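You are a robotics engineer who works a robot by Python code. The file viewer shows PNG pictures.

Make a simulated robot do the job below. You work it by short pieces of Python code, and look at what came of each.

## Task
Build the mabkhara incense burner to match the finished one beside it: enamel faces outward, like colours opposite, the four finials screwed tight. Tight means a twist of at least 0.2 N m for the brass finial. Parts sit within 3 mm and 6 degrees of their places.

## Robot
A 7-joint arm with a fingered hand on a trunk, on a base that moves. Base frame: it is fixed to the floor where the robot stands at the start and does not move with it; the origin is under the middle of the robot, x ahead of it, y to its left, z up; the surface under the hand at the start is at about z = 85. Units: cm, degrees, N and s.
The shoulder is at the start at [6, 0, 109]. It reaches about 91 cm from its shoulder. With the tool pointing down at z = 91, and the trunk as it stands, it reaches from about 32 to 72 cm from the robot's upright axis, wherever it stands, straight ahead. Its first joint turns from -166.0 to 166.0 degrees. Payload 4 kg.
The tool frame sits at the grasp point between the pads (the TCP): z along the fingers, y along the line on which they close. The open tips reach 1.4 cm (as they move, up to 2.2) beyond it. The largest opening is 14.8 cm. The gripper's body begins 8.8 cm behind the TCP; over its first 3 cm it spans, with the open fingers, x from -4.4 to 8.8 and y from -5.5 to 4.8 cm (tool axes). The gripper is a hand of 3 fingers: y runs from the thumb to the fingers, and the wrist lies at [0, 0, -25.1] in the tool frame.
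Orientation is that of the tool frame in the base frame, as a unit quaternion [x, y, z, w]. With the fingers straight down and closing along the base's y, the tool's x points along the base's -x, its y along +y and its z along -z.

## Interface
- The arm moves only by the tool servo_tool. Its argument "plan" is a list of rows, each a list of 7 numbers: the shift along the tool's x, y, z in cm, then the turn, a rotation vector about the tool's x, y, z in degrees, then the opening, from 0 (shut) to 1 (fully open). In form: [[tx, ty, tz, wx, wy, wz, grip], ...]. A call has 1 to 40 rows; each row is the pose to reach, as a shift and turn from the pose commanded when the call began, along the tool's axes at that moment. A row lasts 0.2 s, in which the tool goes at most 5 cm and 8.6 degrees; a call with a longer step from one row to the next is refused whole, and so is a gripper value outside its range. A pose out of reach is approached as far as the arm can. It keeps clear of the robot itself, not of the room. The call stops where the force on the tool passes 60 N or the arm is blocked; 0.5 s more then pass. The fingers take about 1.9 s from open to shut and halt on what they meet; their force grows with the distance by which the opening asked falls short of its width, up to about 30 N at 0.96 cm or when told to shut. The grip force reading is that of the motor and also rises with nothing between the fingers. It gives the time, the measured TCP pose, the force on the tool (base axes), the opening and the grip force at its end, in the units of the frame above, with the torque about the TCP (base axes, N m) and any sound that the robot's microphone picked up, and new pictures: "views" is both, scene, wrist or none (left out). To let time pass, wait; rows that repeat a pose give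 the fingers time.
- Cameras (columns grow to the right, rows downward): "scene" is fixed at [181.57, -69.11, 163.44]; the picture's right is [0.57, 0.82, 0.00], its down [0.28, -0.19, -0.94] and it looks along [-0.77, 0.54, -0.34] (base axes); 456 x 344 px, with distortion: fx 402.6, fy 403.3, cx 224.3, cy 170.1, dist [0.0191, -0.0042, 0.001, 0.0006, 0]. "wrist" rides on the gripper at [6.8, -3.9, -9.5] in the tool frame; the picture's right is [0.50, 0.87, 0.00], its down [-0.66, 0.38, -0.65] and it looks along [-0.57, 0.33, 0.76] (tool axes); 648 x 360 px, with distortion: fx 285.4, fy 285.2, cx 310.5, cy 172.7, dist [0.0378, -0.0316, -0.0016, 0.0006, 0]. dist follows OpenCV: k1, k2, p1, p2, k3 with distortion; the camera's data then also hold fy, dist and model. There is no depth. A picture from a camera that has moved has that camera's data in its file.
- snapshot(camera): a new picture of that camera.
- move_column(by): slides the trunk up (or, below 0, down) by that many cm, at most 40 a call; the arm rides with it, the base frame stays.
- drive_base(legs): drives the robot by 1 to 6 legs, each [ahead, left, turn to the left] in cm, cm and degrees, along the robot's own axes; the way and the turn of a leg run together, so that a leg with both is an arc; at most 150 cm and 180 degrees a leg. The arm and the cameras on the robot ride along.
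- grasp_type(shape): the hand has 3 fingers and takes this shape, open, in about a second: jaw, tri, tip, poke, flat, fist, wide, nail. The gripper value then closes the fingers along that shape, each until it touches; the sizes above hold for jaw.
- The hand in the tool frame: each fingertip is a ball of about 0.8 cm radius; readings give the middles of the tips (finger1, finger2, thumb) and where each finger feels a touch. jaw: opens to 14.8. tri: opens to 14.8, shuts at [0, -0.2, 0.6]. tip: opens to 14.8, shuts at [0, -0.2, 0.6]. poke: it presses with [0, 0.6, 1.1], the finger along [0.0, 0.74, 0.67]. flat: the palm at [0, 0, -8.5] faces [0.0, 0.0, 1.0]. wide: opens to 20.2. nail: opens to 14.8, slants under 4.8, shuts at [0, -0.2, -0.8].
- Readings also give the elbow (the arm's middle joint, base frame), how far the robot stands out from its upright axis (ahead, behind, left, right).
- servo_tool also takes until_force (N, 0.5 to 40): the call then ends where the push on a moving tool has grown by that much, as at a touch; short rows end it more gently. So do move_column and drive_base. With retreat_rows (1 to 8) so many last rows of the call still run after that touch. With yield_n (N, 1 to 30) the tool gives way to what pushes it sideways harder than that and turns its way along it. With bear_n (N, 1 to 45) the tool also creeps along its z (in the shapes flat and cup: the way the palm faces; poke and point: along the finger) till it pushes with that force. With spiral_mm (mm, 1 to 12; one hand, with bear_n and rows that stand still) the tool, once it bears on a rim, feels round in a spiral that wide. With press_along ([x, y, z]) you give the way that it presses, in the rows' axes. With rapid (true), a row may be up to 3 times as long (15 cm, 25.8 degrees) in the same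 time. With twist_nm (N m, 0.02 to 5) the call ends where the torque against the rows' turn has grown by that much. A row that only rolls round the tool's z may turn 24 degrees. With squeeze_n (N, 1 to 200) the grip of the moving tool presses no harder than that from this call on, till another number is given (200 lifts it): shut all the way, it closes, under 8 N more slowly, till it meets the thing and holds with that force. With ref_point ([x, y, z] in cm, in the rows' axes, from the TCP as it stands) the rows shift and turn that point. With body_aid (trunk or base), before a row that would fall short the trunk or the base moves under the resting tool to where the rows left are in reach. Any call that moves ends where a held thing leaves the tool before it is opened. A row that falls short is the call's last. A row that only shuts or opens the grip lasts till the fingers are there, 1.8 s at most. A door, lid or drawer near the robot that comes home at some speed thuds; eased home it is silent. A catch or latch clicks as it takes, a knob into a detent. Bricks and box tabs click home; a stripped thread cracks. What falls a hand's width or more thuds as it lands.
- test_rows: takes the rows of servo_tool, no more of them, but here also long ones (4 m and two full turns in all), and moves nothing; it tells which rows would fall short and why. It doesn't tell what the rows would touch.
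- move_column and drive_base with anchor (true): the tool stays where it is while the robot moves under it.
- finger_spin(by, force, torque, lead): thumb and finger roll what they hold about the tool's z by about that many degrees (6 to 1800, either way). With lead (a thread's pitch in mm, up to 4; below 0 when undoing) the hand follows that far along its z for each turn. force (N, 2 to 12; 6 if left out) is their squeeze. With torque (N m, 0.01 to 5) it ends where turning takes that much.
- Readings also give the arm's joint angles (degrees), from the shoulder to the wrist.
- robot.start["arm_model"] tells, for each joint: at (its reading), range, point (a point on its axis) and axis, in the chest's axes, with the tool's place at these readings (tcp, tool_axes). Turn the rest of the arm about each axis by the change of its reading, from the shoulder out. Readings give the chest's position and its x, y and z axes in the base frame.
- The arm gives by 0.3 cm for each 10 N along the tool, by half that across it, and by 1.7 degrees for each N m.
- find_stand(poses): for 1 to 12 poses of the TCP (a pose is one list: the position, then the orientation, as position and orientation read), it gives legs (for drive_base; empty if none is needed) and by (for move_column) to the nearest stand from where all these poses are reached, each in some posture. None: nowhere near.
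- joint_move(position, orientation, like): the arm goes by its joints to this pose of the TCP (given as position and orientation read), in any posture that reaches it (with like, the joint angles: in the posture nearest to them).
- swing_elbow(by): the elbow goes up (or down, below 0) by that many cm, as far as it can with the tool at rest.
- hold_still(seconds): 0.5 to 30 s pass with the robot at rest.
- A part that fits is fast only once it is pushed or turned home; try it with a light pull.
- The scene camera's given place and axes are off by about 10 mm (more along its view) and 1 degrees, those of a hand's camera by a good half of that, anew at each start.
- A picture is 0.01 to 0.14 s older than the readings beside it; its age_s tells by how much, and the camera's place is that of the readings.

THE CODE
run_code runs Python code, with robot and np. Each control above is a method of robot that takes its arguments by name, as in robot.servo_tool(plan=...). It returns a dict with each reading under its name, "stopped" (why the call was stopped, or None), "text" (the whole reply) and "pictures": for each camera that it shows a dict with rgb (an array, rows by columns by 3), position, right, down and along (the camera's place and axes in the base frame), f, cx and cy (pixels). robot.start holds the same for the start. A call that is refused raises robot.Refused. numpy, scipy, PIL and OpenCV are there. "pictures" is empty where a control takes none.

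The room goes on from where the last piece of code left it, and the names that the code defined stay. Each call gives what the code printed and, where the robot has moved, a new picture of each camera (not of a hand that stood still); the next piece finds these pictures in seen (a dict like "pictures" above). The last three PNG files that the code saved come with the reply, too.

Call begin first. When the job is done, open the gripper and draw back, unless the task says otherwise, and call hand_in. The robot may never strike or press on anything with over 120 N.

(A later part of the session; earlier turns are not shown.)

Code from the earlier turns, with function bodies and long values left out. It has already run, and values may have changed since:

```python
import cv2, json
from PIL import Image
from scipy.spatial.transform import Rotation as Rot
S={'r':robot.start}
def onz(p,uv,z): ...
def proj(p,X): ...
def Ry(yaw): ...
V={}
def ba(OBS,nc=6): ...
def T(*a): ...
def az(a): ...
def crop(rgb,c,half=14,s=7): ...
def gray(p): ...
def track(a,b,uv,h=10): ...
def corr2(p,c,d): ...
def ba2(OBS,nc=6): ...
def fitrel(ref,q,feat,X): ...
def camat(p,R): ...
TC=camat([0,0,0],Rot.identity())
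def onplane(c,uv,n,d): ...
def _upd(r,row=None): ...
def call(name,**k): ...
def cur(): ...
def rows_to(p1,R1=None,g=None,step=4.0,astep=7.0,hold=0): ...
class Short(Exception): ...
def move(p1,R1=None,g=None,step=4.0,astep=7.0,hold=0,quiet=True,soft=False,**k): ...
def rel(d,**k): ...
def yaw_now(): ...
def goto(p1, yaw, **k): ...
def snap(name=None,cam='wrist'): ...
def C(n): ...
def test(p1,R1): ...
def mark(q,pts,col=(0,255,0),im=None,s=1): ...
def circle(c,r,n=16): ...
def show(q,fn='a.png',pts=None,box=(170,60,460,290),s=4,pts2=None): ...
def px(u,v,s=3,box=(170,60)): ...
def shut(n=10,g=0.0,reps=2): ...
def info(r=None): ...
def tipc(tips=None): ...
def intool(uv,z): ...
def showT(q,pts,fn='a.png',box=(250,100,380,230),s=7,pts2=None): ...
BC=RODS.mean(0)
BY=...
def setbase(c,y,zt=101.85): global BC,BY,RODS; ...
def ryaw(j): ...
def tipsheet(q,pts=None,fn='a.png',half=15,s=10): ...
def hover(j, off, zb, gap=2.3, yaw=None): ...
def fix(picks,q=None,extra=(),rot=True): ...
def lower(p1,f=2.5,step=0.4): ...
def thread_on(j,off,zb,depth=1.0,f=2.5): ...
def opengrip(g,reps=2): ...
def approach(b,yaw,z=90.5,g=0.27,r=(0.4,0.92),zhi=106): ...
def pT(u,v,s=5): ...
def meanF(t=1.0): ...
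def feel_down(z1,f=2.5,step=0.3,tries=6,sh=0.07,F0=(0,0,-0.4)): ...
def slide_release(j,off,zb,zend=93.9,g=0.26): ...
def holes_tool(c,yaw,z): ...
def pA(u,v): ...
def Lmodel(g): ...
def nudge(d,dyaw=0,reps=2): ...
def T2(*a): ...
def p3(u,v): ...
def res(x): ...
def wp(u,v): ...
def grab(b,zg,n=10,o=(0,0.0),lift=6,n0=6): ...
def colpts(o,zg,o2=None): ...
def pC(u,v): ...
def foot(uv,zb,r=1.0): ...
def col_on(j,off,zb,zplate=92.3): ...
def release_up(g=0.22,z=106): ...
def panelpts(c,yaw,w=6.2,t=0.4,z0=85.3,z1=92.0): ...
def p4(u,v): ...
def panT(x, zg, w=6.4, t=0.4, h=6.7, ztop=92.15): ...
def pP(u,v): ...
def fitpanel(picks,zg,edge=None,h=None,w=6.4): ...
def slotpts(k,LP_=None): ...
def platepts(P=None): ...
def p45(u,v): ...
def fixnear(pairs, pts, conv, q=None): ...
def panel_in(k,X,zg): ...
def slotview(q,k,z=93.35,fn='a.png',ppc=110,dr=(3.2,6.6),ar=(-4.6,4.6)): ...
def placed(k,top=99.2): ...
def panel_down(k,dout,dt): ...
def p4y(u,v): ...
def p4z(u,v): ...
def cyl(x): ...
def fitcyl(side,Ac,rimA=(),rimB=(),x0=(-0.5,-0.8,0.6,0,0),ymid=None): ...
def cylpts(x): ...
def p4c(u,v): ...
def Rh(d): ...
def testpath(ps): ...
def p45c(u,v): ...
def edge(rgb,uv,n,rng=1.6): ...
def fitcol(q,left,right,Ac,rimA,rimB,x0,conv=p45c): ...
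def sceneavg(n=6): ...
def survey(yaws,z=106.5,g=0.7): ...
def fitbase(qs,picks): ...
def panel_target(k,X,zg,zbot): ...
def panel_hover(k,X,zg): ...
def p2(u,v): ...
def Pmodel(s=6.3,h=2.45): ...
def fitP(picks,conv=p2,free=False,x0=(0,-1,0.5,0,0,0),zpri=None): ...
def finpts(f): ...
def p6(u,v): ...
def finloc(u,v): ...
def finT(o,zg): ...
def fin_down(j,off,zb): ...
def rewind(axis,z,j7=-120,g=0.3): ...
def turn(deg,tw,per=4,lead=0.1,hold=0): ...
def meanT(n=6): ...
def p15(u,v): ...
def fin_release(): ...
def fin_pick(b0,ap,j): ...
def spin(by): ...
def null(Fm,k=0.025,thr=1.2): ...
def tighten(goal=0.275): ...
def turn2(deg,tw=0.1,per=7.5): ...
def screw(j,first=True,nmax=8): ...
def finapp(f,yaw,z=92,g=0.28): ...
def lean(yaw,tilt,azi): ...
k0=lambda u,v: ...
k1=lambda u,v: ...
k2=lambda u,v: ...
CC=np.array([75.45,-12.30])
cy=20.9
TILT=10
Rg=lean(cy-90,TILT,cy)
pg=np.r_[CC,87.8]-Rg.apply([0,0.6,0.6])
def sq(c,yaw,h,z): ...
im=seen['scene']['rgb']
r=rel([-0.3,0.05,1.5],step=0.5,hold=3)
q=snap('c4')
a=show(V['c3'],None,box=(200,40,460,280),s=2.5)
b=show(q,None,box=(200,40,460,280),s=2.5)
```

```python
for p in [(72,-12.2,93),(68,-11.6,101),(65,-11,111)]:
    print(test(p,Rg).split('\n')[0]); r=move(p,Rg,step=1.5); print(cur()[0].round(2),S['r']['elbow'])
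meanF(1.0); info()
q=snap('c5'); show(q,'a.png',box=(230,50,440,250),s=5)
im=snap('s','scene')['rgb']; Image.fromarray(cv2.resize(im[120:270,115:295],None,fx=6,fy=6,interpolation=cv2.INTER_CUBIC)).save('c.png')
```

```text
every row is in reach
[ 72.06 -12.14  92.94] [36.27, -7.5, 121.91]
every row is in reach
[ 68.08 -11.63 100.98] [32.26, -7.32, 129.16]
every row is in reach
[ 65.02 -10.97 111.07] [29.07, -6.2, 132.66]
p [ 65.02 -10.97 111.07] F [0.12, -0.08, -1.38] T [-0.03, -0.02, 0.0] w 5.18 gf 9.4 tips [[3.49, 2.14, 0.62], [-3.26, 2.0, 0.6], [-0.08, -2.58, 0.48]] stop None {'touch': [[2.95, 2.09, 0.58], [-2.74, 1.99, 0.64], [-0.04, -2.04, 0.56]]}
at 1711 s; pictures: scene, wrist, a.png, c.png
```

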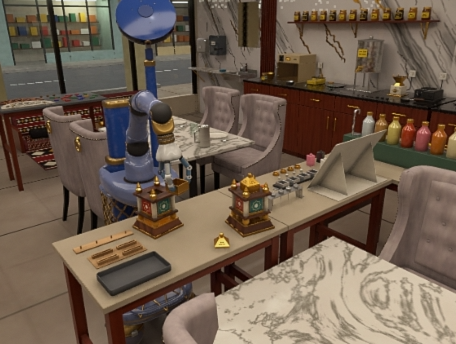

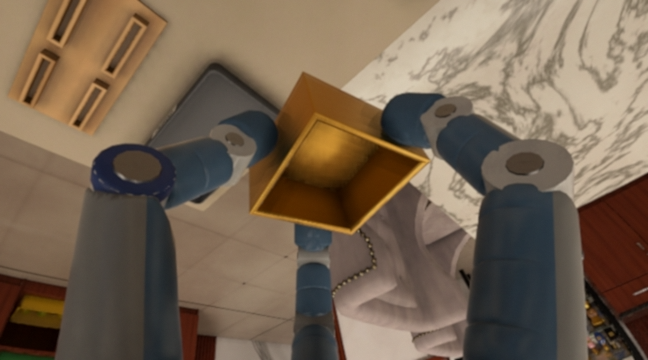

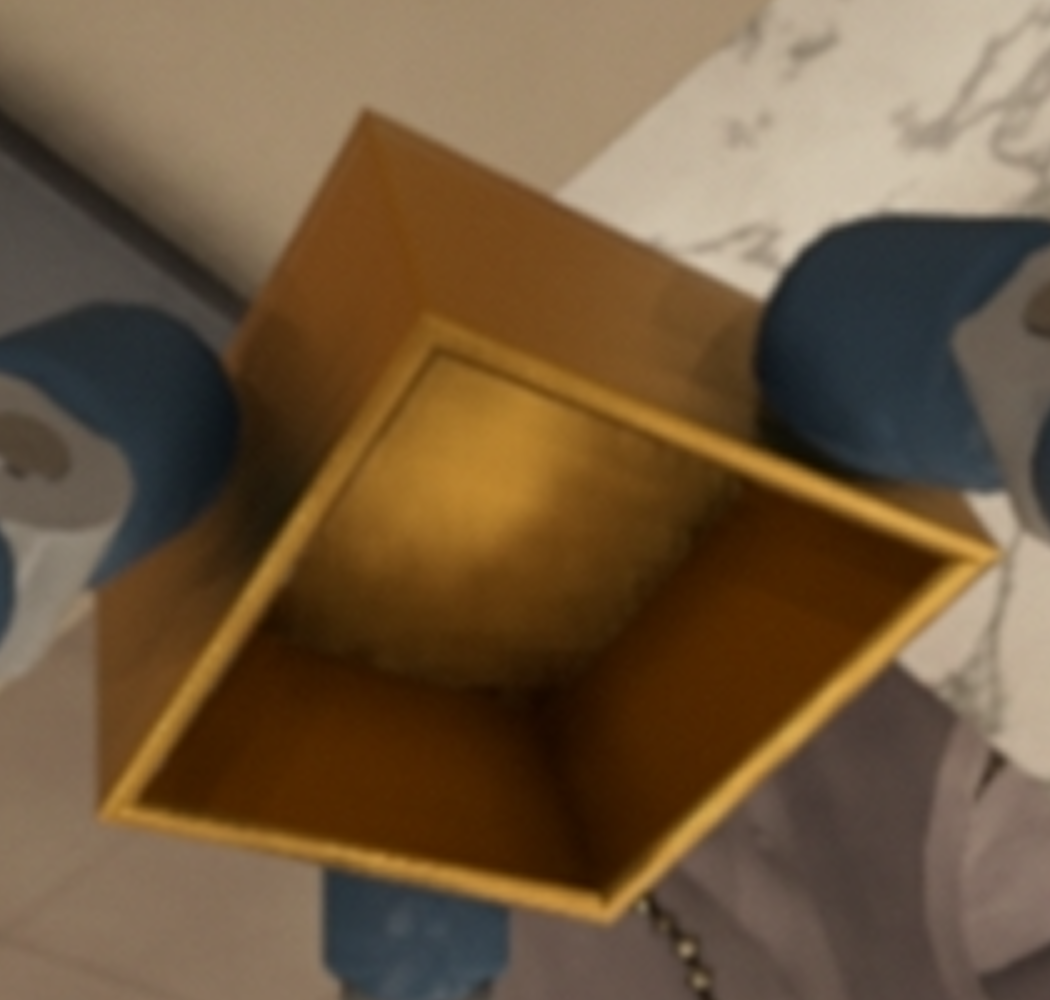

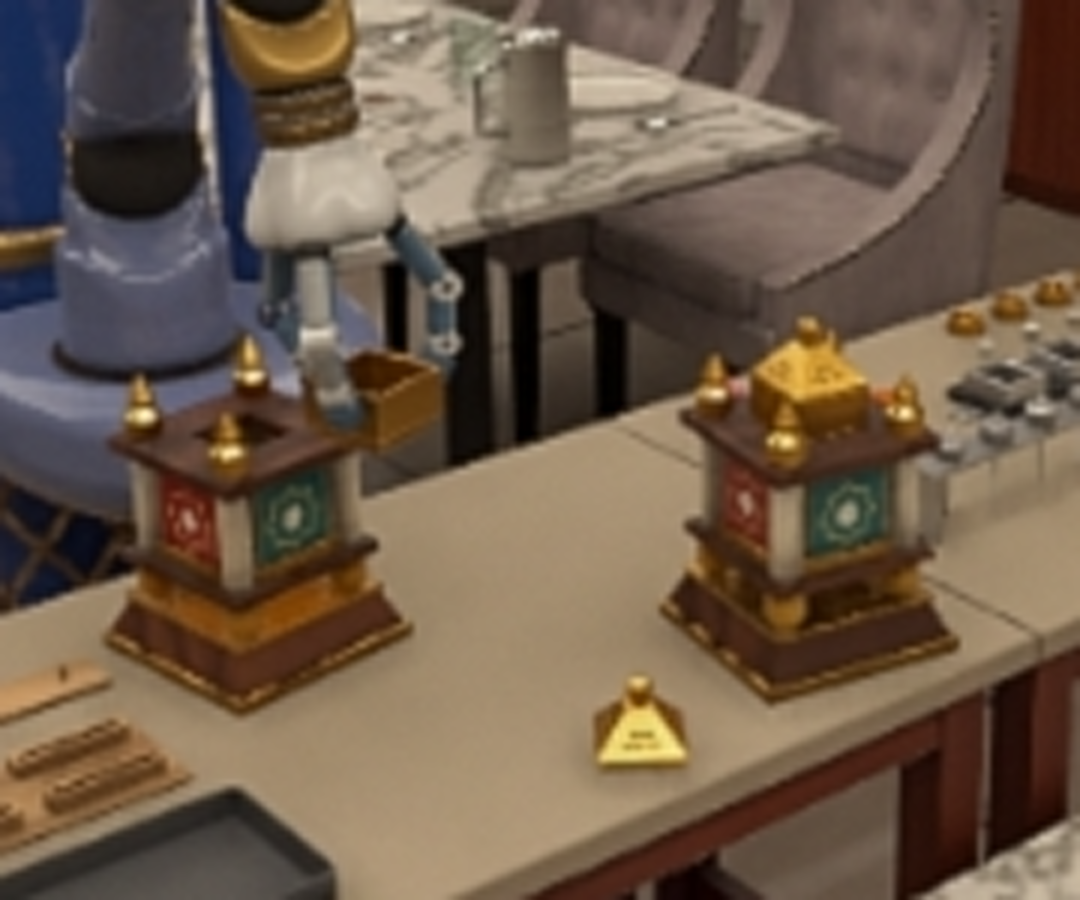

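```python
from scipy.optimize import least_squares
def cuppts(h=2.9): return np.array([[h,h,0],[-h,h,0],[-h,-h,0],[h,-h,0],[h,h,-3],[-h,h,-3],[-h,-h,-3],[h,-h,-3.]])
p3,R3=V['c3']['tcp']
Rn=R3.inv()*Rot.from_euler('z',cy,degrees=True); tn=R3.inv().apply(np.r_[CC,88.88]-p3)
print('nominal',tn,Rn.as_euler('xyz',degrees=True))
uv0=proj(TC,Rn.apply(cuppts())+tn); print(((uv0-[230,50])*5).round(0))
obs=np.array([px(*u,5,(230,50)) for u in [(428,313),(1003,553),(610,925),(100,820),(366,107)]])
idx=[int(np.argmin(np.linalg.norm(uv0[:4]-o,axis=1))) for o in obs[:4]]; idx.append(idx[0]+4); print(idx)
def fitcup(obs,idx):
    def res(x):
        R=Rn*Rot.from_rotvec(x[3:6],degrees=True)
        return np.r_[(proj(TC,R.apply(cuppts(x[6])[idx])+tn+x[:3])-obs).ravel()/0.4,x[:3]/0.3,x[3:6]/3,(x[6]-2.9)/0.03]
    s=least_squares(res,np.r_[np.zeros(6),2.9]); print(s.x.round(2),s.fun.round(1))
    return tn+s.x[:3],Rn*Rot.from_rotvec(s.x[3:6],degrees=True)
tc,Rc=fitcup(obs,idx)
print(tc,Rc.as_euler('xyz',degrees=True))
def cupgoal(c,yaw,zrim):
    R=Rot.from_euler('z',yaw,degrees=True)*Rc.inv(); return np.r_[c[:2],zrim]-R.apply(tc),R
print(BC,BY,cupgoal(BC,BY,103.55)[0], test(*cupgoal(BC,BY,103.55)))
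```

```text
nominal [ 0.05372188  0.89835475 -0.63862405] [179.85385085  -9.97191072  90.36628779]
[[970. 551.]
 [384. 309.]
 [ 61. 816.]
 [578. 920.]
 [839. 347.]
 [328.  99.]
 [ 62. 583.]
 [518. 710.]]
[1, 0, 3, 2, 5]
[ 0.13  0.27  0.01 -0.55 -0.37  0.21  2.89] [ 0.1 -0.2  0.5  0.1 -0.3 -0.3 -0.1 -0.1 -0.3  0.5  0.4  0.9  0.  -0.2
 -0.1  0.1 -0.4]
[ 0.17979246  1.16957312 -0.62451597] [179.34525283  -9.60730152  90.14698357]
[ 45.06101773  -9.66362611 101.88488587] 13.45515435999238 [ 44.08168733 -10.07634318 102.73708956] every row is in reach
fingertips at the last pose, as now bent (base frame): [[45.4, -6.2, 102.5], [46.9, -12.8, 102.4], [41.7, -10.7, 101.8]]
at 1711 s; pictures: scene, wrist
```

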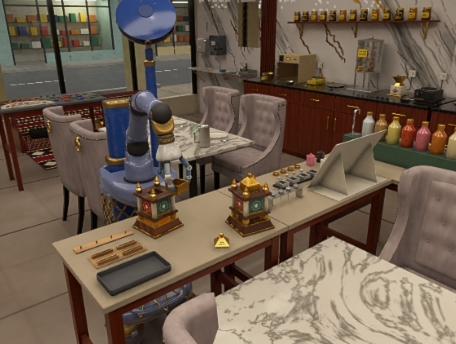

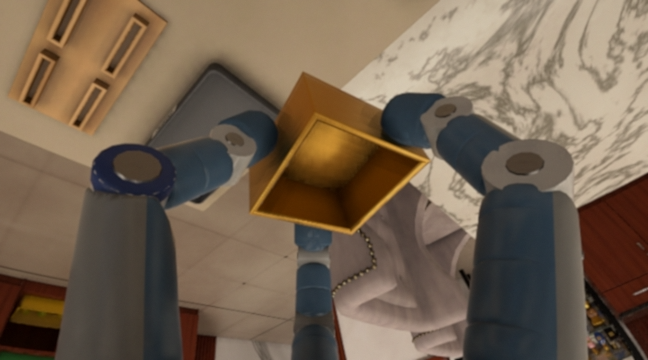

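```python
pG,RG=cupgoal(BC,BY,112.0)
r=move(pG,RG,step=2,hold=3); info()
def plate(c=None,y=None):
    c=BC if c is None else c; y=BY if y is None else y
    return np.r_[sq(c,y,6.37,100.55),sq(c,y,2.41,100.55),sq(c,y,4.6,104.8)]
q=snap('c6'); show(q,'a.png',pts=plate(),box=(170,0,470,240),s=4)
print(((proj(C(q),plate())-[170,0])*4).round(0))
```

```text
p [ 44.07  -9.92 111.12] F [-0.4, -0.04, -1.35] T [-0.05, 0.02, 0.01] w 5.19 gf 9.7 tips [[3.49, 2.14, 0.62], [-3.26, 2.0, 0.6], [-0.08, -2.58, 0.48]] stop None {'touch': [[3.01, 2.17, 0.54], [-2.71, 1.99, 0.62], [-0.05, -1.99, 0.61]]}
[[1024.  121.]
 [ 324. -383.]
 [  59.  439.]
 [ 630.  635.]
 [ 709.  226.]
 [ 466.   89.]
 [ 346.  346.]
 [ 572.  442.]
 [ 982.  278.]
 [ 417.  -71.]
 [ 167.  539.]
 [ 646.  691.]]
at 1714 s; pictures: scene, wrist, a.png
```

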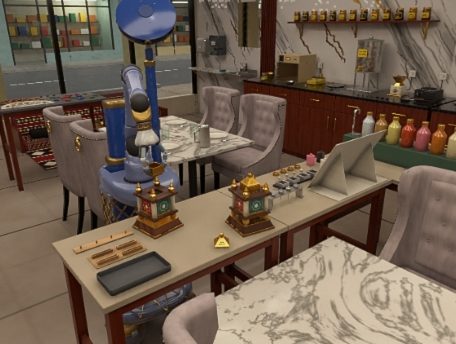

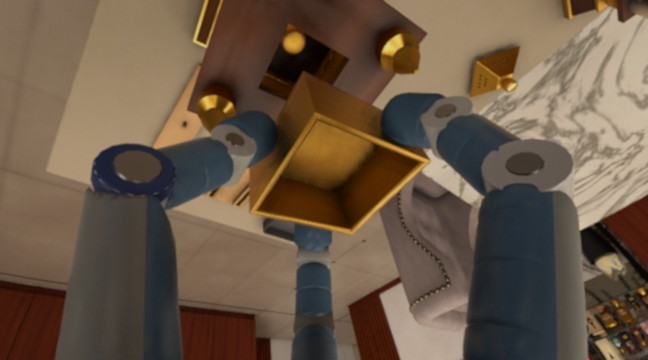

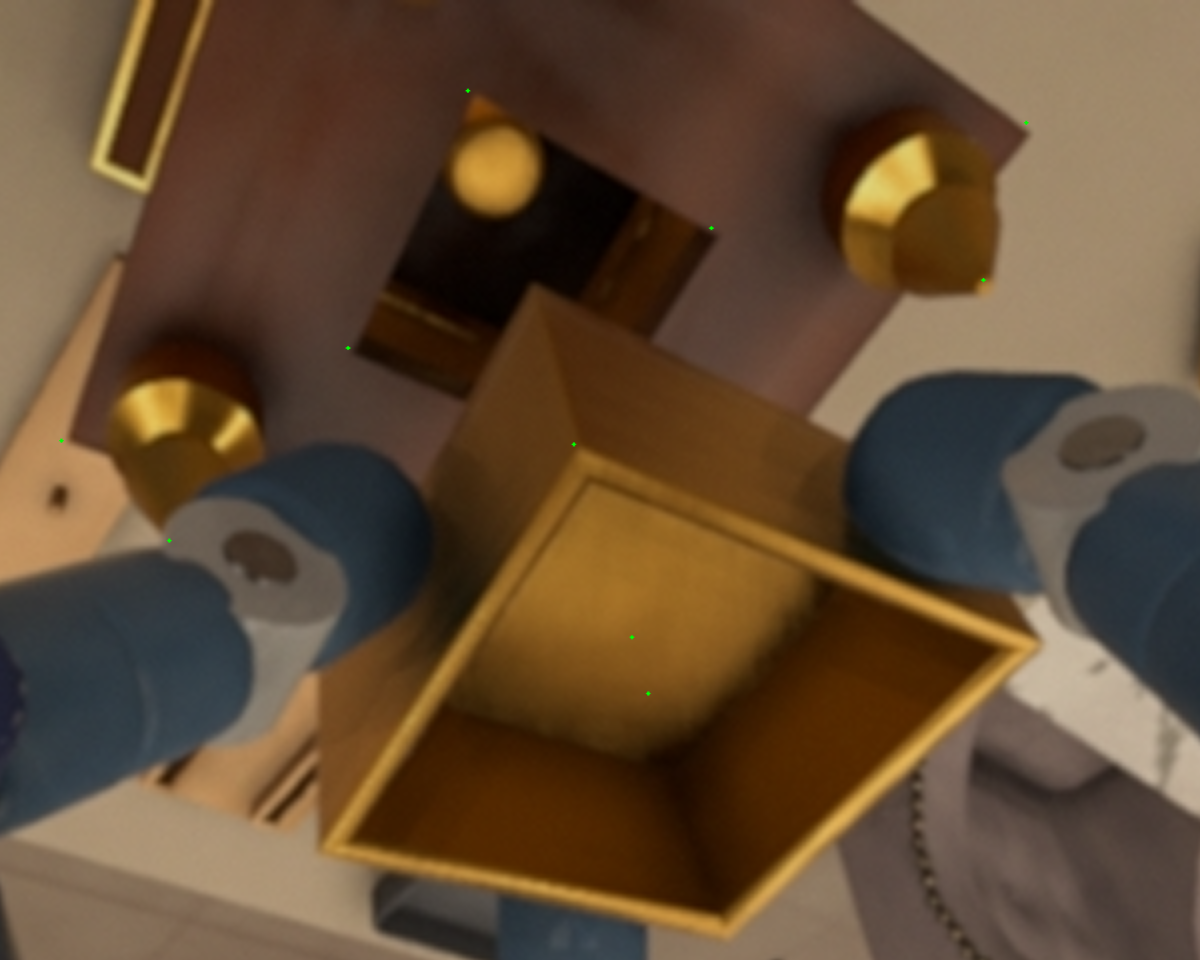

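```python
def fitplate(q,obs,idx):
    c=C(q)
    def res(x): return np.r_[(proj(c,plate(BC[:2]+x[:2],BY+x[2])[idx]+[0,0,x[3]])-obs).ravel()/0.5,x[3]/0.1]
    s=least_squares(res,np.zeros(4)); print('plate',s.x.round(2),s.fun.round(1)); return BC[:2]+s.x[:2],BY+s.x[2],s.x[3]
obs=np.array([px(*u,4,(170,0)) for u in [(473,91),(718,235),(353,350),(1029,133),(70,440)]])
PC,PY,dz=fitplate(q,obs,[5,4,6,0,2])
obs=np.array([px(*u,4,(170,0)) for u in [(577,450),(1042,645),(727,939),(321,853),(533,283)]])
tc,Rc=fitcup(obs,[1,0,3,2,5]); print(tc)
pG,RG=cupgoal(PC,PY,106.0)
r=move(pG,RG,step=0.8,until_force=3); meanF(0.6); info()
def cupnow(): p,R=cur(); return p+R.apply(tc+Rc.apply(cuppts()))
q=snap('c7'); show(q,'a.png',pts=plate(PC,PY),pts2=cupnow(),box=(170,0,500,260),s=4)
print(((proj(C(q),plate(PC,PY))-[170,0])*4).round(0)); print(cupnow()[:4].mean(0),PC,PY)
```

```text
plate [ 0.15  0.01 -0.47 -0.04] [ 1.6  2.  -0.9 -0.9  0.4 -0.2  0.1 -0.9 -1.5 -0.1 -0.4]
[ 0.15  0.23 -0.02 -0.01 -0.99  0.5   2.87] [ 0.5  0.   0.7 -0.4  0.3 -0.3 -1.2 -0.7 -0.4  1.2  0.5  0.8 -0.1 -0.
 -0.3  0.2 -1. ]
[ 0.20301198  1.12675729 -0.65755807]
p [ 44.24 -10.12 105.19] F [0.32, -0.17, -1.14] T [0.0, 0.01, 0.02] w 5.19 gf 10.3 tips [[3.49, 2.14, 0.62], [-3.26, 2.0, 0.6], [-0.08, -2.58, 0.48]] stop None {'touch': [[2.92, 2.05, 0.64], [-2.77, 2.07, 0.55], [-0.05, -1.98, 0.59]]}
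[[1237.  260.]
 [ 342. -380.]
 [   9.  645.]
 [ 700.  825.]
 [ 827.  390.]
 [ 525.  238.]
 [ 366.  535.]
 [ 642.  630.]
 [1221.  502.]
 [ 481.   93.]
 [ 134.  824.]
 [ 736.  947.]]
[ 45.14302742  -9.70958868 106.03620957] [45.20723733 -9.65479381] 12.98749587469075
at 1717 s; pictures: scene, wrist, a.png
```

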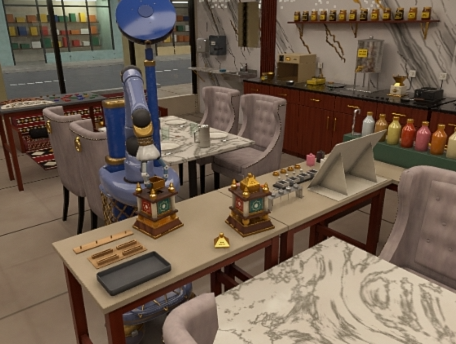

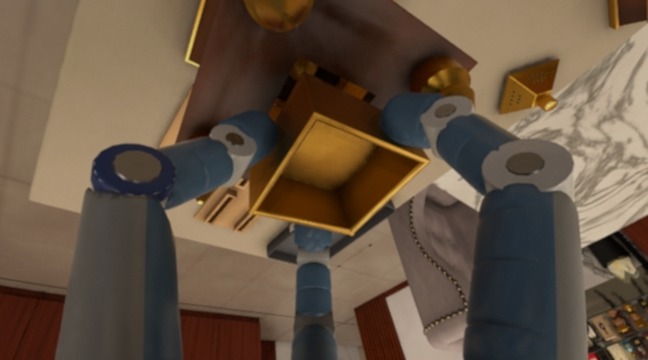

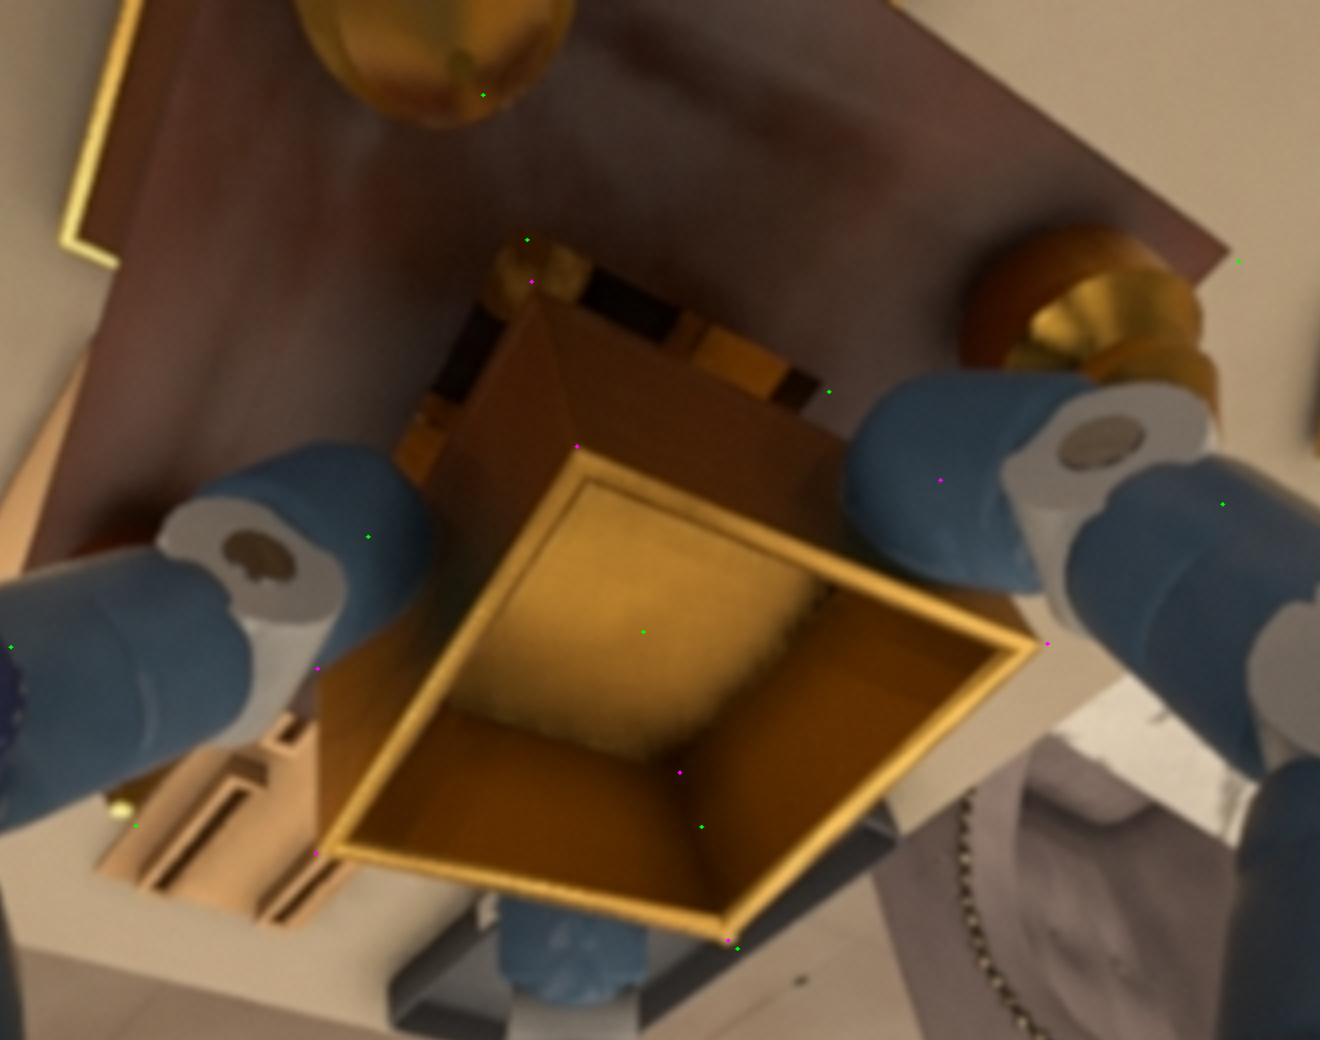

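```python
obs=np.array([px(*u,4,(170,0)) for u in [(518,232),(822,384),(1231,250),(462,67),(121,809)]])
PC2,PY2,dz=fitplate(q,obs,[5,4,0,9,10])
cn=cupnow()[:4].mean(0); d=PC2-cn[:2]; print(PC2,PY2,d)
nudge(np.r_[d,-0.8]); print(cupnow()[:4].mean(0))
F0=meanF(1.0); print(F0)
zt=cur()[0][2]-(cupnow()[:4,2].mean()-103.35)
ok=feel_down(zt,f=2.0,step=0.3,F0=F0); print(ok,cupnow()[:4].mean(0)); print(meanF(1.0)); info()
q=snap('c8'); show(q,'a.png',pts=plate(PC2,PY2),pts2=cupnow(),box=(170,0,500,260),s=4)
```

```text
plate [-0.05  0.03 -0.63 -0.07] [-1.2 -3.4 -1.2 -1.7 -0.3  0.2  1.6  1.5 -0.1  2.3 -0.7]
[45.00959346 -9.63826377] 12.828605673289031 [-0.13343396  0.07132492]
[ 45.0466151   -9.67653883 105.28462436]
[-0.09  0.14 -1.11]
  stop z [ 44.23 -10.15 102.81] F [-1.32  1.51  0.09]
  stop z [ 44.08 -10.13 102.88] F [-0.46 -0.31 -0.08]
  stop z [ 44.14 -10.17 102.75] F [-0.16 -0.23  0.89]
  stop z [ 44.12 -10.17 102.74] F [-0.15 -0.27  0.44]
  stop z [ 44.12 -10.15 102.75] F [-0.58 -0.26 -0.12]
  stop z [ 43.98 -10.06 102.73] F [0.06 0.09 0.21]
False [ 44.91816206  -9.64044088 103.55885497]
[ 0.09  0.04 -0.88]
p [ 43.98 -10.06 102.73] F [0.09, 0.04, -0.88] T [-0.02, 0.0, 0.02] w 4.81 gf 9.6 tips [[3.39, 2.05, 0.55], [-3.22, 1.94, 0.47], [0.06, -2.43, 0.51]] stop None {'touch': [[2.99, 2.02, 0.6], [-2.77, 1.92, 0.54], [-0.01, -1.85, 0.56]]}
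at 1734 s; pictures: scene, wrist, a.png
```

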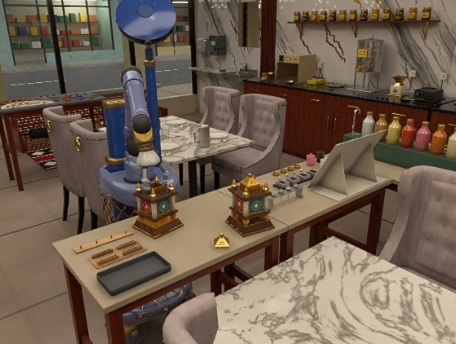

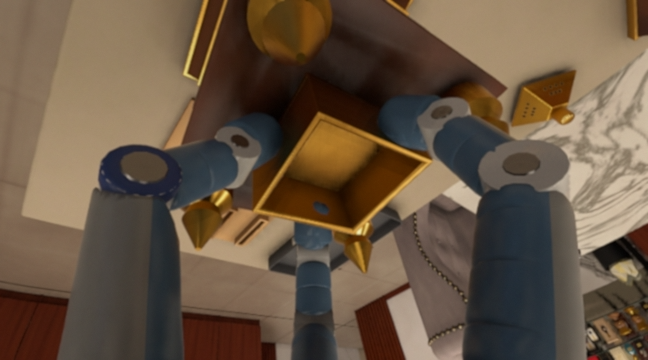

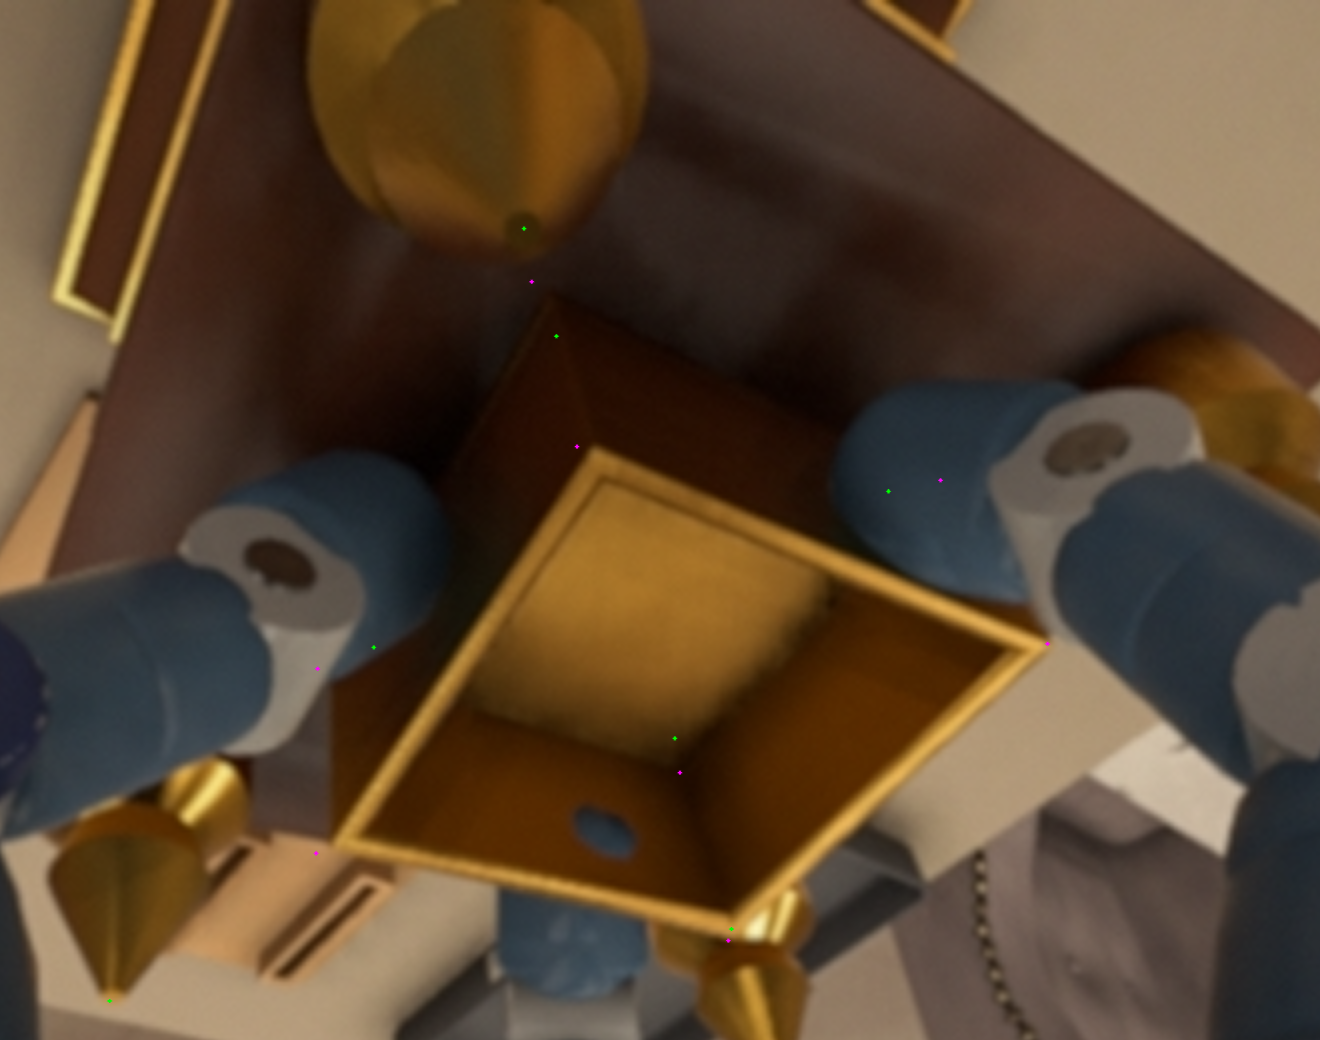

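```python
r=shut(4,reps=3); info()
r=opengrip(0.58,reps=3); info(); q=snap('c9')
if not r.get('touch'):
    p=cur()[0]; r=move(p+[0,0,4],None,step=0.8,until_force=3); info()
    if not r['stopped']: r=rel([0,0,3],hold=2)
q=snap('c10')
cp=np.r_[sq(PC2,PY2,2.9,103.55),sq(PC2,PY2,2.9,100.55)]
show(V['c9'],'a.png',pts=plate(PC2,PY2),pts2=cp,box=(170,0,500,260),s=3)
show(q,'b.png',pts=plate(PC2,PY2),pts2=cp,box=(170,0,470,240),s=4)
```

```text
p [ 44.   -10.09 102.79] F [-0.02, 0.22, -1.0] T [-0.02, 0.05, -0.01] w 4.98 gf 4.4 tips [[3.49, 1.93, 0.64], [-3.35, 1.77, 0.69], [-0.07, -2.52, 0.51]] stop None {'touch': [[2.99, 1.88, 0.56], [-2.78, 1.74, 0.57], [0.03, -1.93, 0.57]]}
p [ 43.99 -10.08 102.78] F [-0.11, 0.15, 0.46] T [-0.01, 0.03, 0.01] w 8.57 gf 0.1 tips [[4.55, 2.62, 0.53], [-4.45, 2.54, 0.59], [-0.02, -5.01, 0.68]] stop None {}
p [ 44.04 -10.09 106.83] F [-0.1, -0.2, 0.0] T [-0.01, 0.02, -0.02] w 8.58 gf 0.0 tips [[4.55, 2.62, 0.53], [-4.45, 2.54, 0.59], [-0.02, -5.01, 0.68]] stop None {}
at 1740 s; pictures: scene, wrist, a.png, b.png
```

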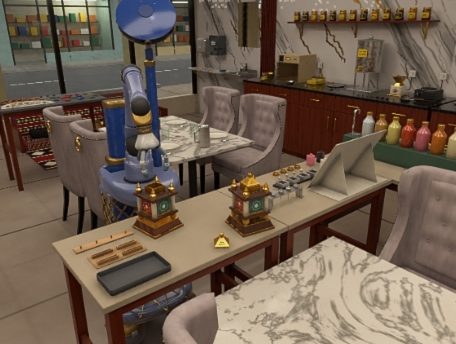

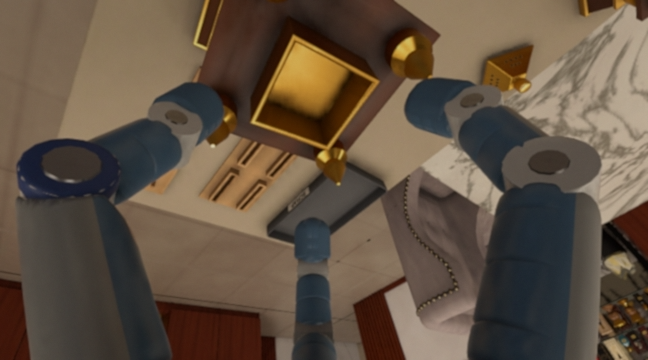

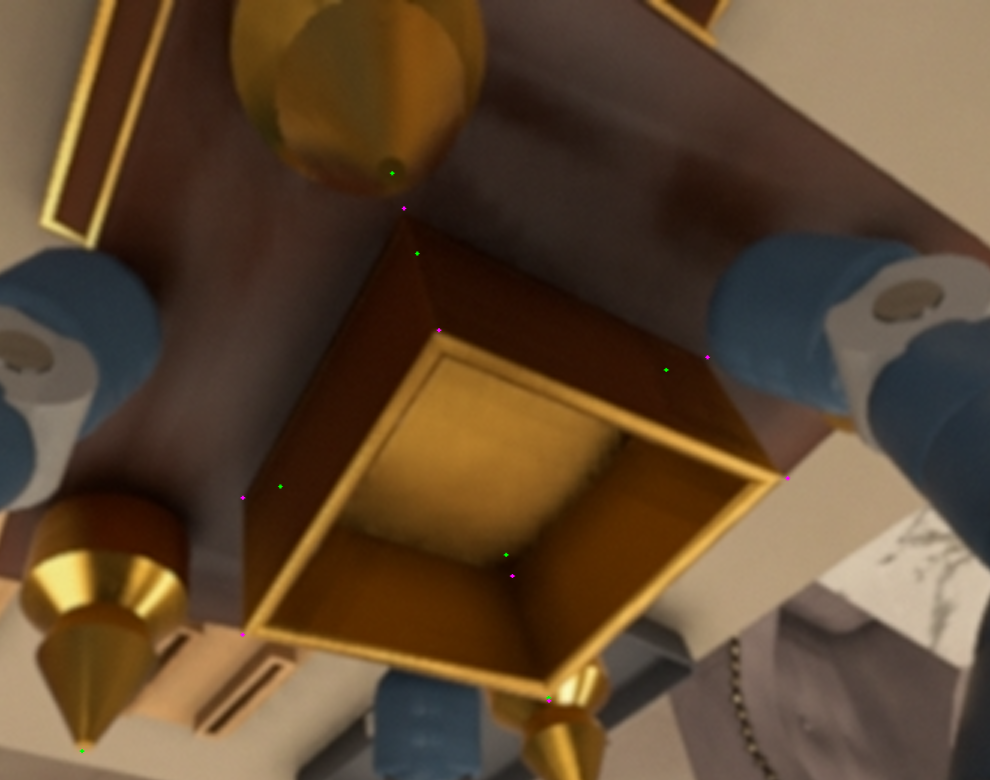

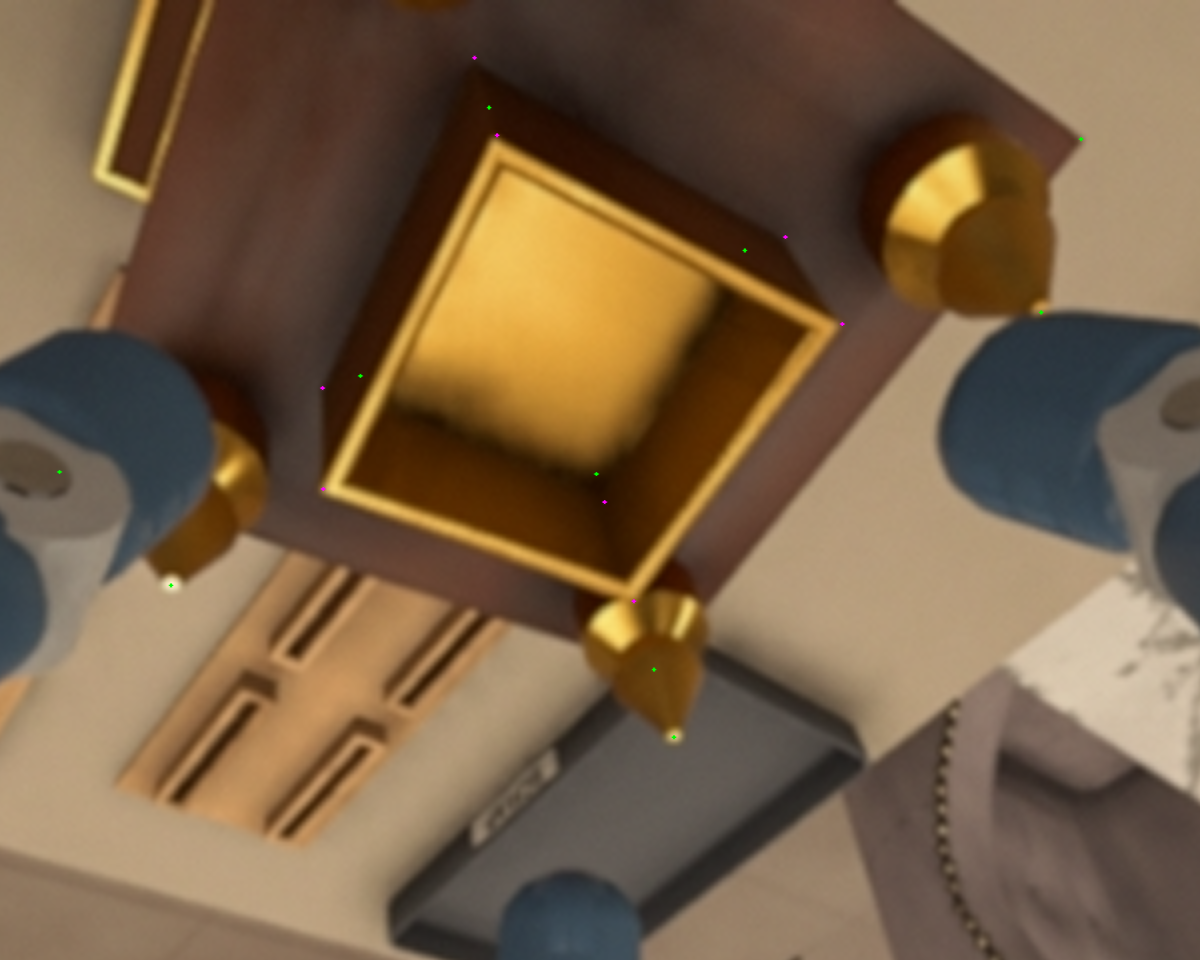

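```python
print(T2(k2(752,180),k0(826,160),k1(701,130)))
r=move([50,-8,111],lean(-60,5,0),g=0.6,step=3)
r=move([62,-2,109],Ry(-20),step=3)
r=move([69,2,95],lean(0,10,0),step=3,hold=3); info(); print(S['r']['elbow'],S['r']['joint angles'])
q=snap('l0'); show(q,'a.png',box=(230,40,430,220),s=5)
r=move([70.5,0,94],lean(50,10,0),step=3,hold=3); info(); print(S['r']['elbow'],S['r']['joint angles'])
q=snap('l1'); show(q,'b.png',box=(230,40,430,220),s=5)
```

```text
(array([73.4 , -0.28, 85.66]), [[-0.1, 0.6], [-0.1, -0.3], [-0.2, -0.3]])
p [69.01  1.76 94.98] F [0.7, -0.18, -0.07] T [0.01, -0.01, 0.02] w 8.86 gf 0.1 tips [[4.55, 2.62, 0.53], [-4.45, 2.54, 0.59], [0.04, -5.23, 0.59]] stop None {}
[33.47, -2.75, 128.33] [7.6, 49.1, 17.6, 64.2, -16.0, 58.9, -79.8]
p [70.56  0.4  93.87] F [-0.13, -0.06, -0.53] T [0.01, 0.01, 0.01] w 8.86 gf 0.1 tips [[4.55, 2.62, 0.53], [-4.45, 2.54, 0.59], [0.04, -5.23, 0.59]] stop None {}
[34.78, -5.23, 125.86] [12.7, 54.1, 27.2, 59.5, -25.3, 61.2, -127.4]
at 1746 s; pictures: scene, wrist, a.png, b.png
```

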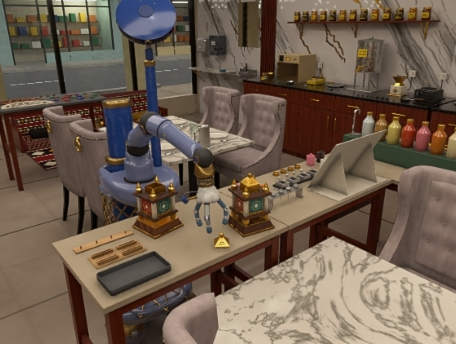

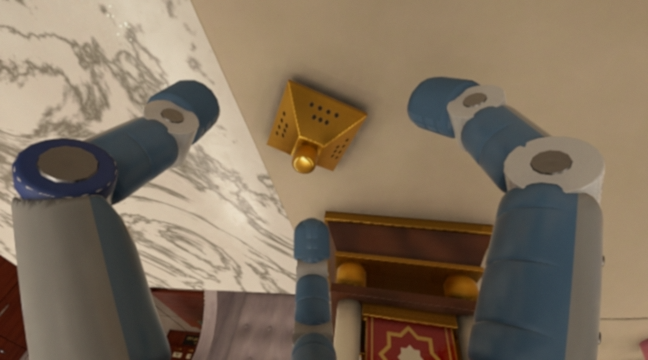

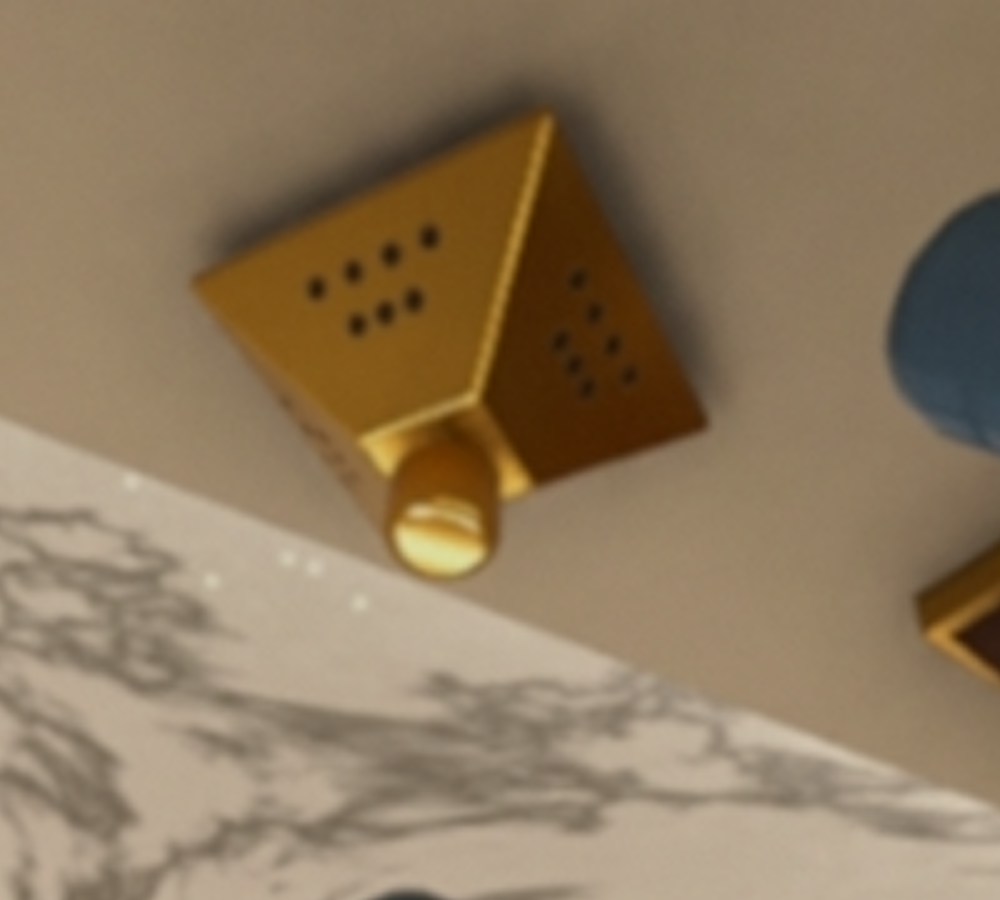

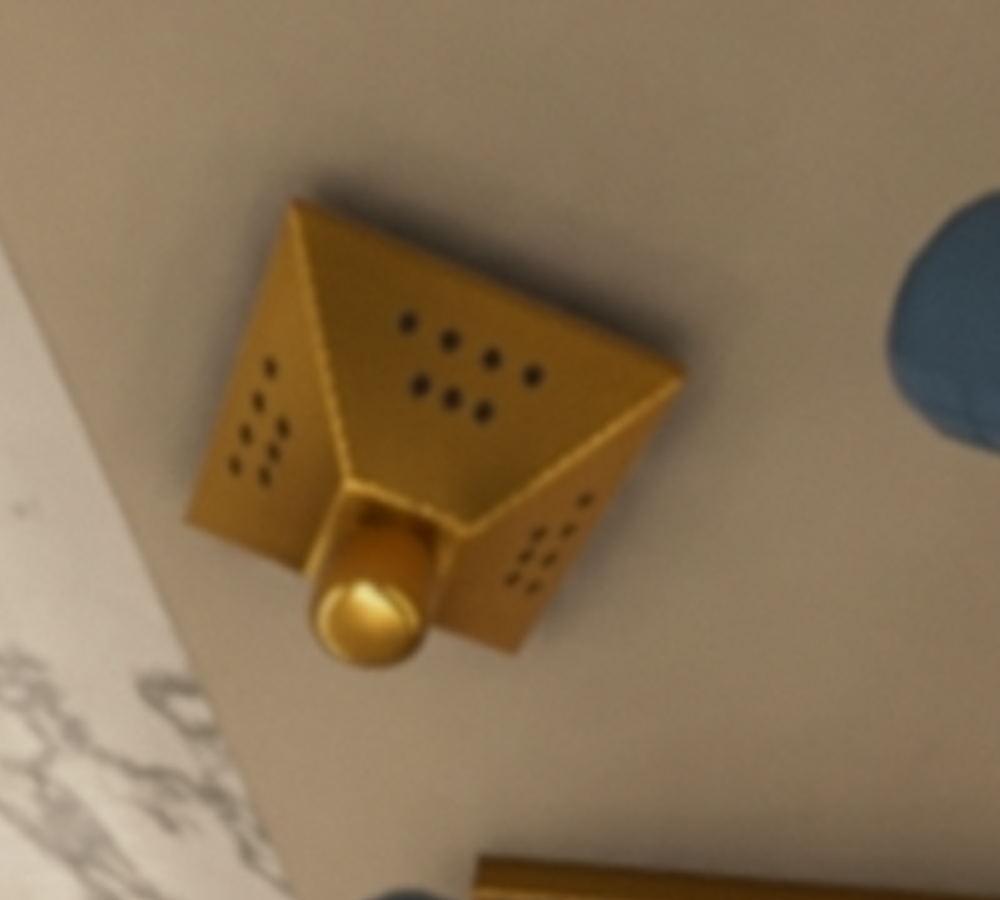

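```python
l0=lambda u,v:('l0',px(u,v,5,(230,40)))
l1=lambda u,v:('l1',px(u,v,5,(230,40)))
A=[]
for a,b in [((191,284),(294,200)),((550,110),(687,374)),((709,427),(517,655)),((357,441),(349,482)),((474,397),(466,534)),((442,535),(370,620))]:
    X,e=T2(l0(*a),l1(*b)); print(X,e); A.append(X)
A=np.array(A)
X4=onz(C('l1'),np.array([l1(186,520)[1]]),A[:3,2].mean())[0]; print(X4)
Q=np.array([A[0],A[1],A[2],X4]); LC=Q.mean(0); print(LC,[ (round(np.linalg.norm(Q[i]-Q[i-1]),2), round(np.degrees(np.arctan2(*(Q[i]-Q[i-1])[[1,0]]))%90,1)) for i in range(4)])
```

```text
[73.35 -0.28 85.64] [[-0.2, -0.6], [-0.3, 0.6]]
[68.4   2.72 85.58] [[-0.1, -0.2], [-0.1, 0.2]]
[71.35  7.69 85.69] [[-0.1, -0.3], [-0.1, 0.2]]
[72.62  2.4  88.2 ] [[0.0, 0.0], [0.0, -0.0]]
[71.25  3.46 87.99] [[0.1, 0.2], [0.1, -0.2]]
[72.36  3.7  89.5 ] [[-0.1, -0.5], [-0.2, 0.4]]
[76.30589739  4.69879352 85.63666667]
[72.35147435  3.70719838 85.63666667] [(np.float64(5.79), np.float64(59.3)), (np.float64(5.79), np.float64(58.8)), (np.float64(5.78), np.float64(59.3)), (np.float64(5.79), np.float64(58.9))]
at 1746 s; pictures: none, as the robot has not moved
```

```python
LC=np.array([72.35,3.70]); ly=-30.9
Rl=lean(15,7,3); pl=np.r_[LC,89.25]-Rl.apply([0,0,0.6])
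print(test(pl,Rl))
r=move(pl-Rl.apply([0,0,3.5]),Rl,g=0.25,step=2,hold=3); info(); print(S['r']['elbow'])
def lidw(c,y,z): return np.r_[sq(c,y,2.895,z),sq(c,y,0.87,z+2.47),[[c[0],c[1],z+3.9]]]
q=snap('l2'); show(q,'a.png',pts=lidw(LC,ly,85.63),box=(230,40,430,220),s=5)
```

```text
every row is in reach
fingertips at the last pose, as now bent (base frame): [[67.4, 4.8, 88.7], [76.1, 7.1, 89.7], [73.7, -1.6, 89.4]]
p [71.92  3.5  93.25] F [0.03, 0.09, -0.05] T [-0.01, -0.04, 0.01] w 3.73 gf 0.0 tips [[2.29, 1.34, 0.64], [-2.31, 1.32, 0.58], [-0.04, -2.65, 0.64]] stop None {}
[36.85, -1.67, 122.73]
at 1749 s; pictures: scene, wrist, a.png
```

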